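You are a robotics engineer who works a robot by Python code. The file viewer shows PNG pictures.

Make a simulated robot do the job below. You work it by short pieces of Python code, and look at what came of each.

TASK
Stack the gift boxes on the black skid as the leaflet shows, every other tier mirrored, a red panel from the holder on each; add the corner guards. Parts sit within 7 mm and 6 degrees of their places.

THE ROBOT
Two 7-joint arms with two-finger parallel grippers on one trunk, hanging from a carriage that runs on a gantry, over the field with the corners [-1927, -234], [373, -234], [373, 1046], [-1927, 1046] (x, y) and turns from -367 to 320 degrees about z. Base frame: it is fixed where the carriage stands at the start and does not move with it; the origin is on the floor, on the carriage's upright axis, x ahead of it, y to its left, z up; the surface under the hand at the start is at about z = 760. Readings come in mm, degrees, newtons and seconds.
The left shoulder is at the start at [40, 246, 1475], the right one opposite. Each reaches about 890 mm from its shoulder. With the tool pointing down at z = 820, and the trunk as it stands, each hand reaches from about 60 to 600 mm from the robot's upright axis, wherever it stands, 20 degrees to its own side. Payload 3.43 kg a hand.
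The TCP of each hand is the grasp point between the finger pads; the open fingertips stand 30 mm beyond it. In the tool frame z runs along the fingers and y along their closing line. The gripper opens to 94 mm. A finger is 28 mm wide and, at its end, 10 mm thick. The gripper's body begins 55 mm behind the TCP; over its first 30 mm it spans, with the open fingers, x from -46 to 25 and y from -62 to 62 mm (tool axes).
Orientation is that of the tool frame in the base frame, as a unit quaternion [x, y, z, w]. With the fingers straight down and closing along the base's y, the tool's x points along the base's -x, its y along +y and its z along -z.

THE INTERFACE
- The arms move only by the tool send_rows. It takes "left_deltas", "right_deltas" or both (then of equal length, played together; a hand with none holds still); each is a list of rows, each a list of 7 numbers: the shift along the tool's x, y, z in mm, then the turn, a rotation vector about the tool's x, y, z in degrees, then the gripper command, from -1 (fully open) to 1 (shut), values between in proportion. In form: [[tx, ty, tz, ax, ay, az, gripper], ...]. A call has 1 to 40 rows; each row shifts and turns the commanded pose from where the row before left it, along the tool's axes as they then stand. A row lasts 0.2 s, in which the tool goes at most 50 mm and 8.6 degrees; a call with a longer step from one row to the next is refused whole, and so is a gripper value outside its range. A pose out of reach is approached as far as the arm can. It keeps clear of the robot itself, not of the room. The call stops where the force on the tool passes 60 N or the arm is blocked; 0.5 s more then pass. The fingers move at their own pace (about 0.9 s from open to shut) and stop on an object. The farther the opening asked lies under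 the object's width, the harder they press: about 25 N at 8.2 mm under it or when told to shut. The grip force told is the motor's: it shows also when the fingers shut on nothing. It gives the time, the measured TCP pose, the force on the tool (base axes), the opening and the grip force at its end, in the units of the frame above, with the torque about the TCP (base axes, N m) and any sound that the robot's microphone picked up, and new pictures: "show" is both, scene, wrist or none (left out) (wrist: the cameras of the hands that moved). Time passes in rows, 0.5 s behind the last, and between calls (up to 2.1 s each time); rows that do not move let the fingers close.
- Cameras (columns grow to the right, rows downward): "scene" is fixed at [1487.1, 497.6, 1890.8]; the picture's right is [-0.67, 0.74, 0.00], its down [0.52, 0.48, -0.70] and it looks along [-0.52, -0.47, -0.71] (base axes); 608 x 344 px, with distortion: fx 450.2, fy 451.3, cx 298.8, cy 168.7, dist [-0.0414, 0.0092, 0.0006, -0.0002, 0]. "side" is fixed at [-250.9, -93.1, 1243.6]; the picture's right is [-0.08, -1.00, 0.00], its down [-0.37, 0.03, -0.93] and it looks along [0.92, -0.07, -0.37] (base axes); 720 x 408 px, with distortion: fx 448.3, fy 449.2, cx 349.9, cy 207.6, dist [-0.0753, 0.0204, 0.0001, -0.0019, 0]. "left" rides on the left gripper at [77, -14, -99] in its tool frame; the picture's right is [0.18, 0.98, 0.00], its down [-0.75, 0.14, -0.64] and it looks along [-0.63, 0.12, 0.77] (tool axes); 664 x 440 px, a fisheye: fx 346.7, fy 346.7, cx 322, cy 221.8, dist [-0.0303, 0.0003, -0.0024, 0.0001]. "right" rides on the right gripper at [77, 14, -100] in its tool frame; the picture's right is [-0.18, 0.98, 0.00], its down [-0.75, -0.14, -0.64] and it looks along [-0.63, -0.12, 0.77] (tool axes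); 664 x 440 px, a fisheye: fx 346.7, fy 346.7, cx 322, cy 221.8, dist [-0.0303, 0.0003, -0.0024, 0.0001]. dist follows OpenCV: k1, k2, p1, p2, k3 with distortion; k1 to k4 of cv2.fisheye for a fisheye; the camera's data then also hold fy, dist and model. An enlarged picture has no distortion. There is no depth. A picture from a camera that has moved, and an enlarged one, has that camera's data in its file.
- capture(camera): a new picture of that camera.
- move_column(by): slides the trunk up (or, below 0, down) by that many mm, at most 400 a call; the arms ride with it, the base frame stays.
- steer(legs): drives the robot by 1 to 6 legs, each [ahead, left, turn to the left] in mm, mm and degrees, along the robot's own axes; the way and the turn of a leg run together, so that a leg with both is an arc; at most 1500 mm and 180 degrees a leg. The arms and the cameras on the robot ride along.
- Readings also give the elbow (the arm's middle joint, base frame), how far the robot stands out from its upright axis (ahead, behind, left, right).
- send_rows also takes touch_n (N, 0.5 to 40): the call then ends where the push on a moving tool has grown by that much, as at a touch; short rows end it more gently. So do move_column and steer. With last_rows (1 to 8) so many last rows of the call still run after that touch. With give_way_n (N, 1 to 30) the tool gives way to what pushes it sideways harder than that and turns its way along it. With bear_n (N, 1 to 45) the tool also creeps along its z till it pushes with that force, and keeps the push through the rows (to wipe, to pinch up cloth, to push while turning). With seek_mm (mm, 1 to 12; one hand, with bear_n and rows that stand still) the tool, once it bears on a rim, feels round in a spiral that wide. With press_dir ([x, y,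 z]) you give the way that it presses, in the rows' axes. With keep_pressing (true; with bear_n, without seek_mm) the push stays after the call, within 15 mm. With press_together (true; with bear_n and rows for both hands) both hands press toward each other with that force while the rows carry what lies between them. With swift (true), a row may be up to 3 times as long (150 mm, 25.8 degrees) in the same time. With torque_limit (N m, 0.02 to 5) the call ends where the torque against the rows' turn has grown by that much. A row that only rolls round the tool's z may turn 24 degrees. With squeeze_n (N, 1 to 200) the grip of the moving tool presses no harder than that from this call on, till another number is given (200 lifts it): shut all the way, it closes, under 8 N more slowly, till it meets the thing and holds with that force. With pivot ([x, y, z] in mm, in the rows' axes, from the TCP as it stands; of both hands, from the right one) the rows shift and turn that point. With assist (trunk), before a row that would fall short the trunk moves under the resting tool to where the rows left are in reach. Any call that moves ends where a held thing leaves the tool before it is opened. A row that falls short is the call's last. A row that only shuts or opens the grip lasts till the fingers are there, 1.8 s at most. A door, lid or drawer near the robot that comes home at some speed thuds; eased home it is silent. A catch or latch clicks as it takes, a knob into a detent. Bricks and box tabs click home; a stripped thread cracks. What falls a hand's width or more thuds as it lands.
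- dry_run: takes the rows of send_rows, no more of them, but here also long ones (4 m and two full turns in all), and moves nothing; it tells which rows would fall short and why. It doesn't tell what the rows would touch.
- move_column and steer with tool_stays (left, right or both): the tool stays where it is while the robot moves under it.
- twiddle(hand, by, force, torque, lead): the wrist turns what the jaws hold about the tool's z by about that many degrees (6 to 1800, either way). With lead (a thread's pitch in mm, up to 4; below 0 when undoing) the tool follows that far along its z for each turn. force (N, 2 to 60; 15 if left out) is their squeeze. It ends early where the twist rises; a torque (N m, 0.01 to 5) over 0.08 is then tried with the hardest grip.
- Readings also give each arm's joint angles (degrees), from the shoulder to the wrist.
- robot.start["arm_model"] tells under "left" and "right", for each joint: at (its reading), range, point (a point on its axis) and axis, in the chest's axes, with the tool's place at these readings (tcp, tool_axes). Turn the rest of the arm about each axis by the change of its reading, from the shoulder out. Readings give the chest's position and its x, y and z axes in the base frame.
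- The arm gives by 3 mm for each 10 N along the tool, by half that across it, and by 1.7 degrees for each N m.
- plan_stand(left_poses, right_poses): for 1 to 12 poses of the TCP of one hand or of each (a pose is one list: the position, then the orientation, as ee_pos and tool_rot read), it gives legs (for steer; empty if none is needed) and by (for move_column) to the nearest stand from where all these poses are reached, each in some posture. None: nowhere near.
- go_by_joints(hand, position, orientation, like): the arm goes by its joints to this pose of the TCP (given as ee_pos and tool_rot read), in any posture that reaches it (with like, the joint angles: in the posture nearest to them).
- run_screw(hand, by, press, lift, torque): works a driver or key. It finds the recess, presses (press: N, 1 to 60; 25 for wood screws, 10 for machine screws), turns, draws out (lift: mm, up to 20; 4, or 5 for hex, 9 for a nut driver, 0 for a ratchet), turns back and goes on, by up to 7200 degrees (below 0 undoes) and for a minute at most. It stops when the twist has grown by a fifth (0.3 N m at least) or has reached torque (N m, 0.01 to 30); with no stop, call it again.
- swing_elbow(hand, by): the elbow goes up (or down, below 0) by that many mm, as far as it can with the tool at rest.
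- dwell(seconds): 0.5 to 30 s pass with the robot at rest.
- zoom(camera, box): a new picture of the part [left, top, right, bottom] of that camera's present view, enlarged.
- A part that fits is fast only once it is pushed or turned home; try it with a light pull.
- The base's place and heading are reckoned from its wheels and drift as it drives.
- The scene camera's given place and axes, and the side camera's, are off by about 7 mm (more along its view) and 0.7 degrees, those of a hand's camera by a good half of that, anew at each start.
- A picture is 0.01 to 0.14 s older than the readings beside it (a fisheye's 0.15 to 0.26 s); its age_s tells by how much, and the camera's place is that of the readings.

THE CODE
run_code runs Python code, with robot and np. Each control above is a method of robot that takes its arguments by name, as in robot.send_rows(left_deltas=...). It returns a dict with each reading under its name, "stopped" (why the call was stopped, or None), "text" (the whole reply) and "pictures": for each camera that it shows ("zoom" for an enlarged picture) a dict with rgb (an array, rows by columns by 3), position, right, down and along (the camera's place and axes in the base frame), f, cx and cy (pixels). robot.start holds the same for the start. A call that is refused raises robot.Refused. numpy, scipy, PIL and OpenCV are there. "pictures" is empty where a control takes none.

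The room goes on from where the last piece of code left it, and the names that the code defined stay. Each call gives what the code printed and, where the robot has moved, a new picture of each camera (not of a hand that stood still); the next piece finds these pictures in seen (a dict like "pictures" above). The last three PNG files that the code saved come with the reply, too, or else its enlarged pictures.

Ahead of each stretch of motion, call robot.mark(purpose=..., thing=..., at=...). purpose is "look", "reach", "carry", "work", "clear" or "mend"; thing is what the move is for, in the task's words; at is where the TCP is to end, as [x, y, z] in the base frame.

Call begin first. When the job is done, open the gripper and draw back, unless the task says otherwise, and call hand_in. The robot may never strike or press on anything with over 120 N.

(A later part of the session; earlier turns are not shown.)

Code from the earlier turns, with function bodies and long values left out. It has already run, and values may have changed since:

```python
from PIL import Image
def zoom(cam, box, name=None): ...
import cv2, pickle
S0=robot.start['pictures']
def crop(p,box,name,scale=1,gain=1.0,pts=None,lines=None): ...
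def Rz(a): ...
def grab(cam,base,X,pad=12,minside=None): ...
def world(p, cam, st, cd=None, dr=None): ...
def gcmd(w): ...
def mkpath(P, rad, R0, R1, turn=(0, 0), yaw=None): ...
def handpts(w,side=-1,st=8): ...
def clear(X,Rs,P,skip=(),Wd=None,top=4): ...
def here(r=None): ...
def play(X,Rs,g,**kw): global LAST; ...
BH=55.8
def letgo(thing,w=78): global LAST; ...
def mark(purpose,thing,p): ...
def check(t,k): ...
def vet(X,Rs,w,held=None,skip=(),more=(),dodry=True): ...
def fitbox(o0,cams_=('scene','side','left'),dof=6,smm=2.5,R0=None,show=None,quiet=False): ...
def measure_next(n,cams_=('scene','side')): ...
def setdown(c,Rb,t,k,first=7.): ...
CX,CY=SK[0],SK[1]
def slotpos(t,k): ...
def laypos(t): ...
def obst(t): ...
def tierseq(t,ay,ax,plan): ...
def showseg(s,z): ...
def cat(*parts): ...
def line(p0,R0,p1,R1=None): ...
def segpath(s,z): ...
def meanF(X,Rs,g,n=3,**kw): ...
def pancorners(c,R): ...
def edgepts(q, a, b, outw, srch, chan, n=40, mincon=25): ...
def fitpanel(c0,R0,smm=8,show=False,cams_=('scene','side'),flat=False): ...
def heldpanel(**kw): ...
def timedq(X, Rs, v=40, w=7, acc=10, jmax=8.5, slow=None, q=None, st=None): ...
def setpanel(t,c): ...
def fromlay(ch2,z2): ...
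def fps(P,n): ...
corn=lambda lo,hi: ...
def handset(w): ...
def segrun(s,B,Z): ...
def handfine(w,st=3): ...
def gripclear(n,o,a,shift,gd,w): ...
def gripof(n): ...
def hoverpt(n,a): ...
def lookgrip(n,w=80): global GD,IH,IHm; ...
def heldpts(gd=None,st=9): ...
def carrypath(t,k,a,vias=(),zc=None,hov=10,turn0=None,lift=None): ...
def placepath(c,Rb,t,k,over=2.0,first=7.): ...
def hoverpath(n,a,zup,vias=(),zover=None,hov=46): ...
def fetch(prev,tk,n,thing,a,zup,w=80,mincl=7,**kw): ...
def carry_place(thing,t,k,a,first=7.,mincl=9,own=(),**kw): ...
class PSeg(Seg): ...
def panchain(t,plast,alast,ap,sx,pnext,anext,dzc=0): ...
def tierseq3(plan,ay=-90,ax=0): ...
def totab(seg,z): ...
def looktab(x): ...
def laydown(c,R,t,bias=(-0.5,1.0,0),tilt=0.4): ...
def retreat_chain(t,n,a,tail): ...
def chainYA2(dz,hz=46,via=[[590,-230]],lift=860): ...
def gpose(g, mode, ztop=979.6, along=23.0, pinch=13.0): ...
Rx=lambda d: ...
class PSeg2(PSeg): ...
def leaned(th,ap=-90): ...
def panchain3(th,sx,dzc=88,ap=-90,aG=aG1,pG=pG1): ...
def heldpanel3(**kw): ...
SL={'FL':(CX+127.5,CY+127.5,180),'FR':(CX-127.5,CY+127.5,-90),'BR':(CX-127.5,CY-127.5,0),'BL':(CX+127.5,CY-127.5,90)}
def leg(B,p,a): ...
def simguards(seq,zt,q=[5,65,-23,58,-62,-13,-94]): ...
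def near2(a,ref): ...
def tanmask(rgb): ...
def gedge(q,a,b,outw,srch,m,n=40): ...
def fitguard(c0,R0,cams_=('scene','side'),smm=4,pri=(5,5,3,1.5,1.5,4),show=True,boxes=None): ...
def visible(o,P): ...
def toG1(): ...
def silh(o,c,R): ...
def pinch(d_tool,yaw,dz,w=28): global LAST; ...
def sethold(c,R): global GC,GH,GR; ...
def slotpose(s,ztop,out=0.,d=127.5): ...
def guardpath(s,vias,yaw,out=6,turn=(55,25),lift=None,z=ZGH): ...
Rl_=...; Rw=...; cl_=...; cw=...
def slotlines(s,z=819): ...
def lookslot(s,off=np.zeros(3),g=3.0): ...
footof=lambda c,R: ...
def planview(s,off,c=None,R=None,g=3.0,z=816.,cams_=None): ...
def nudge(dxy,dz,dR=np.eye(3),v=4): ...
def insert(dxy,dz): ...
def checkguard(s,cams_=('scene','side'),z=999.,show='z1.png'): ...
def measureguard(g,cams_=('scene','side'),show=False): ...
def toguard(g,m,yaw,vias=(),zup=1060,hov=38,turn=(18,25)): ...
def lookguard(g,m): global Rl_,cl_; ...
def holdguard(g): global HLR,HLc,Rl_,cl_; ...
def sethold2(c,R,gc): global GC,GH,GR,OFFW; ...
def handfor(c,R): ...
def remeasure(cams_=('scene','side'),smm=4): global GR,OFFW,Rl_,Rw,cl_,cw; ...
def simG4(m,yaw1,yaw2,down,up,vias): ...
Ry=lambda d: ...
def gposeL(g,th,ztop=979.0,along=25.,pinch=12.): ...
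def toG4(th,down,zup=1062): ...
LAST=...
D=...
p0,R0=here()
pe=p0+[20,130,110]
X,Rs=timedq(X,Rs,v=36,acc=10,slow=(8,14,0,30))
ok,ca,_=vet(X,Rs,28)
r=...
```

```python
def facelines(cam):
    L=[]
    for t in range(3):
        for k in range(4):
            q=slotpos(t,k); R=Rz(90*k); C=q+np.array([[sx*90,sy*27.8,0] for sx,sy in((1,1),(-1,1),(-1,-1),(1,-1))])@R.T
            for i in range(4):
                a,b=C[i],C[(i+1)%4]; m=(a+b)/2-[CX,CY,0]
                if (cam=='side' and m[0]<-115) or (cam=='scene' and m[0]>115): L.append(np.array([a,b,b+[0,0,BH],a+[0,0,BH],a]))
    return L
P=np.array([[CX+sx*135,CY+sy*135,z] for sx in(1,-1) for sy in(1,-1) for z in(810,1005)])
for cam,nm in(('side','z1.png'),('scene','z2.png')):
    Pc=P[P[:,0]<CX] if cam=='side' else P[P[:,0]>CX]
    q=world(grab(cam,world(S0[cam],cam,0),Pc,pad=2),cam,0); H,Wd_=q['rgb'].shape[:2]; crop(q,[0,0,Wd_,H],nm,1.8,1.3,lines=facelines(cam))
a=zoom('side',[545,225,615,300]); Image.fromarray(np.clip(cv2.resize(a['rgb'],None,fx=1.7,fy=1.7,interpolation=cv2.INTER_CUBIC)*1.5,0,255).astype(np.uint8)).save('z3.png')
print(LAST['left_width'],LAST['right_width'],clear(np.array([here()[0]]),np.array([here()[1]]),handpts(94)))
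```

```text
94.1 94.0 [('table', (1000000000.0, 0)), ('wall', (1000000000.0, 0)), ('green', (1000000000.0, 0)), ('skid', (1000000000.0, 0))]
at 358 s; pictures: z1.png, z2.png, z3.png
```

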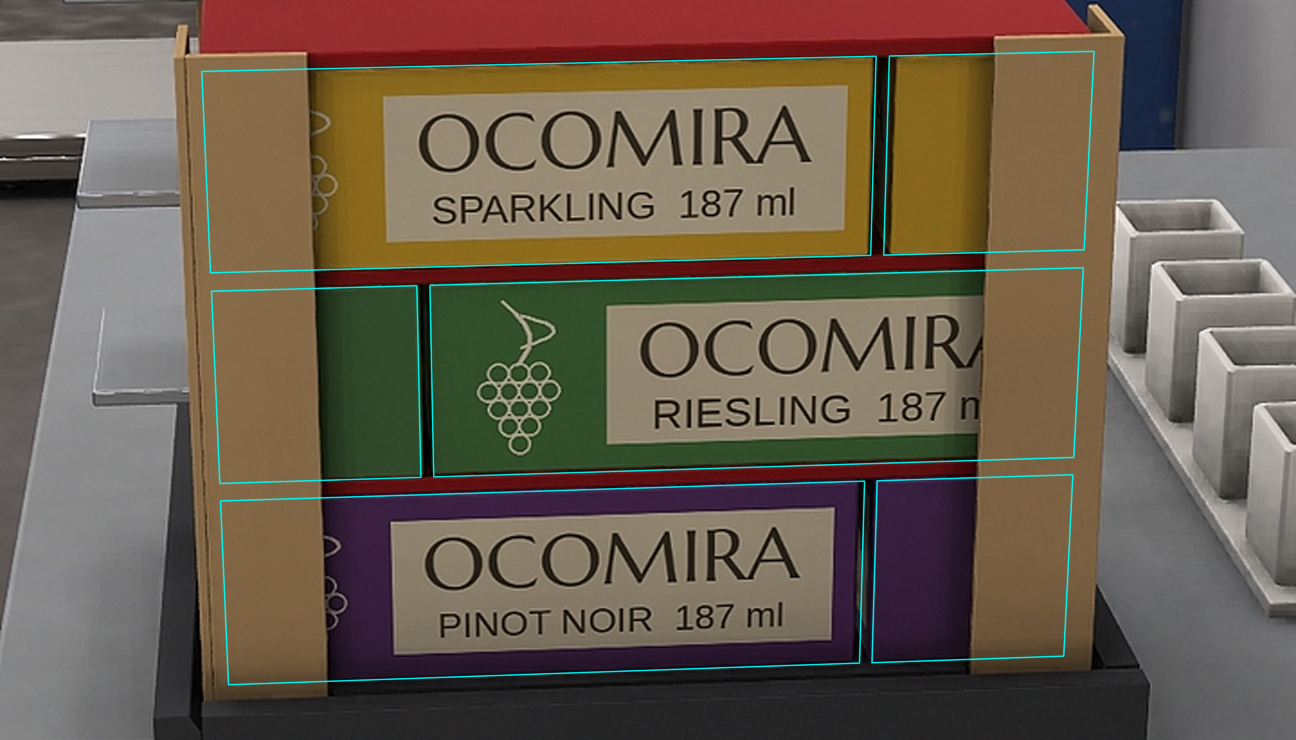

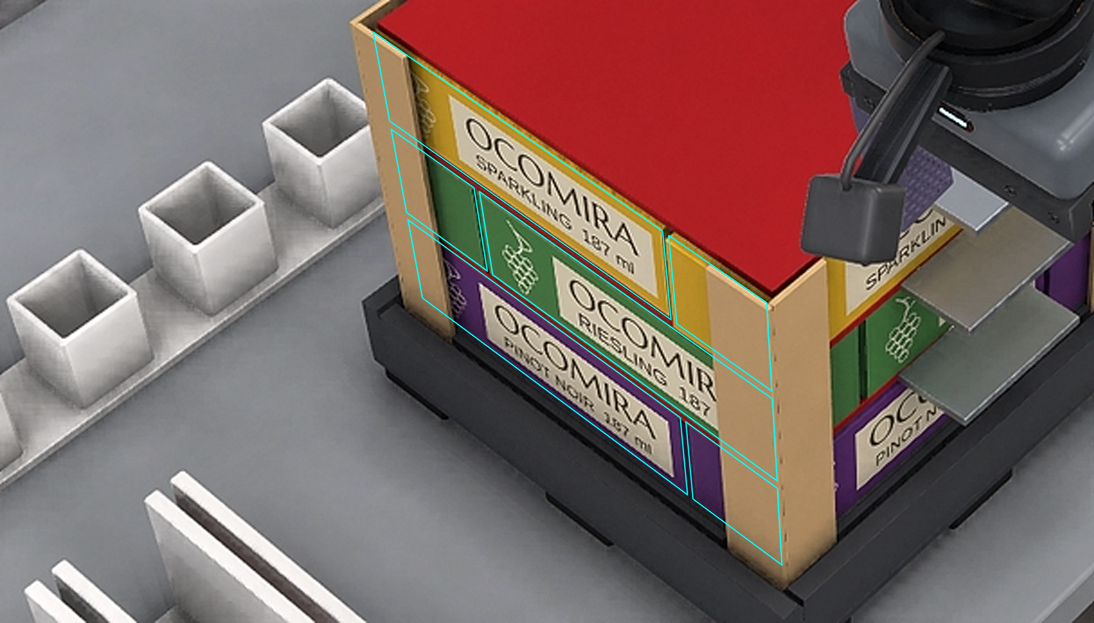

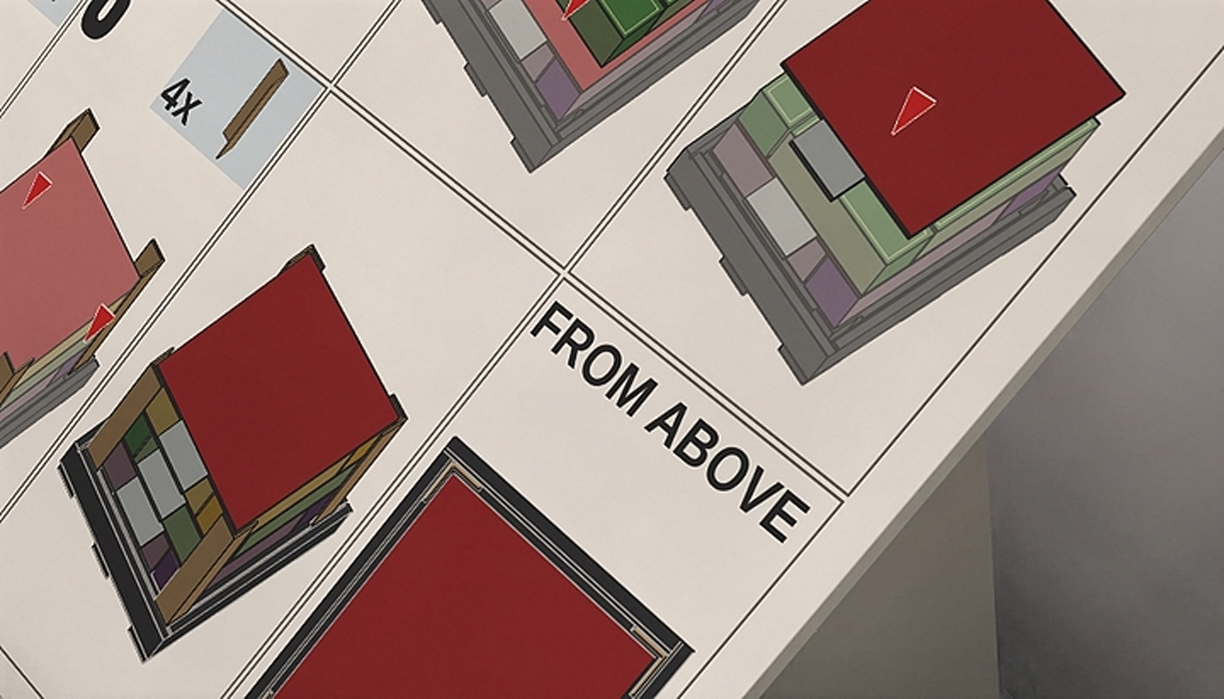

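Request:
hand_in()

```text
Handed in.
```

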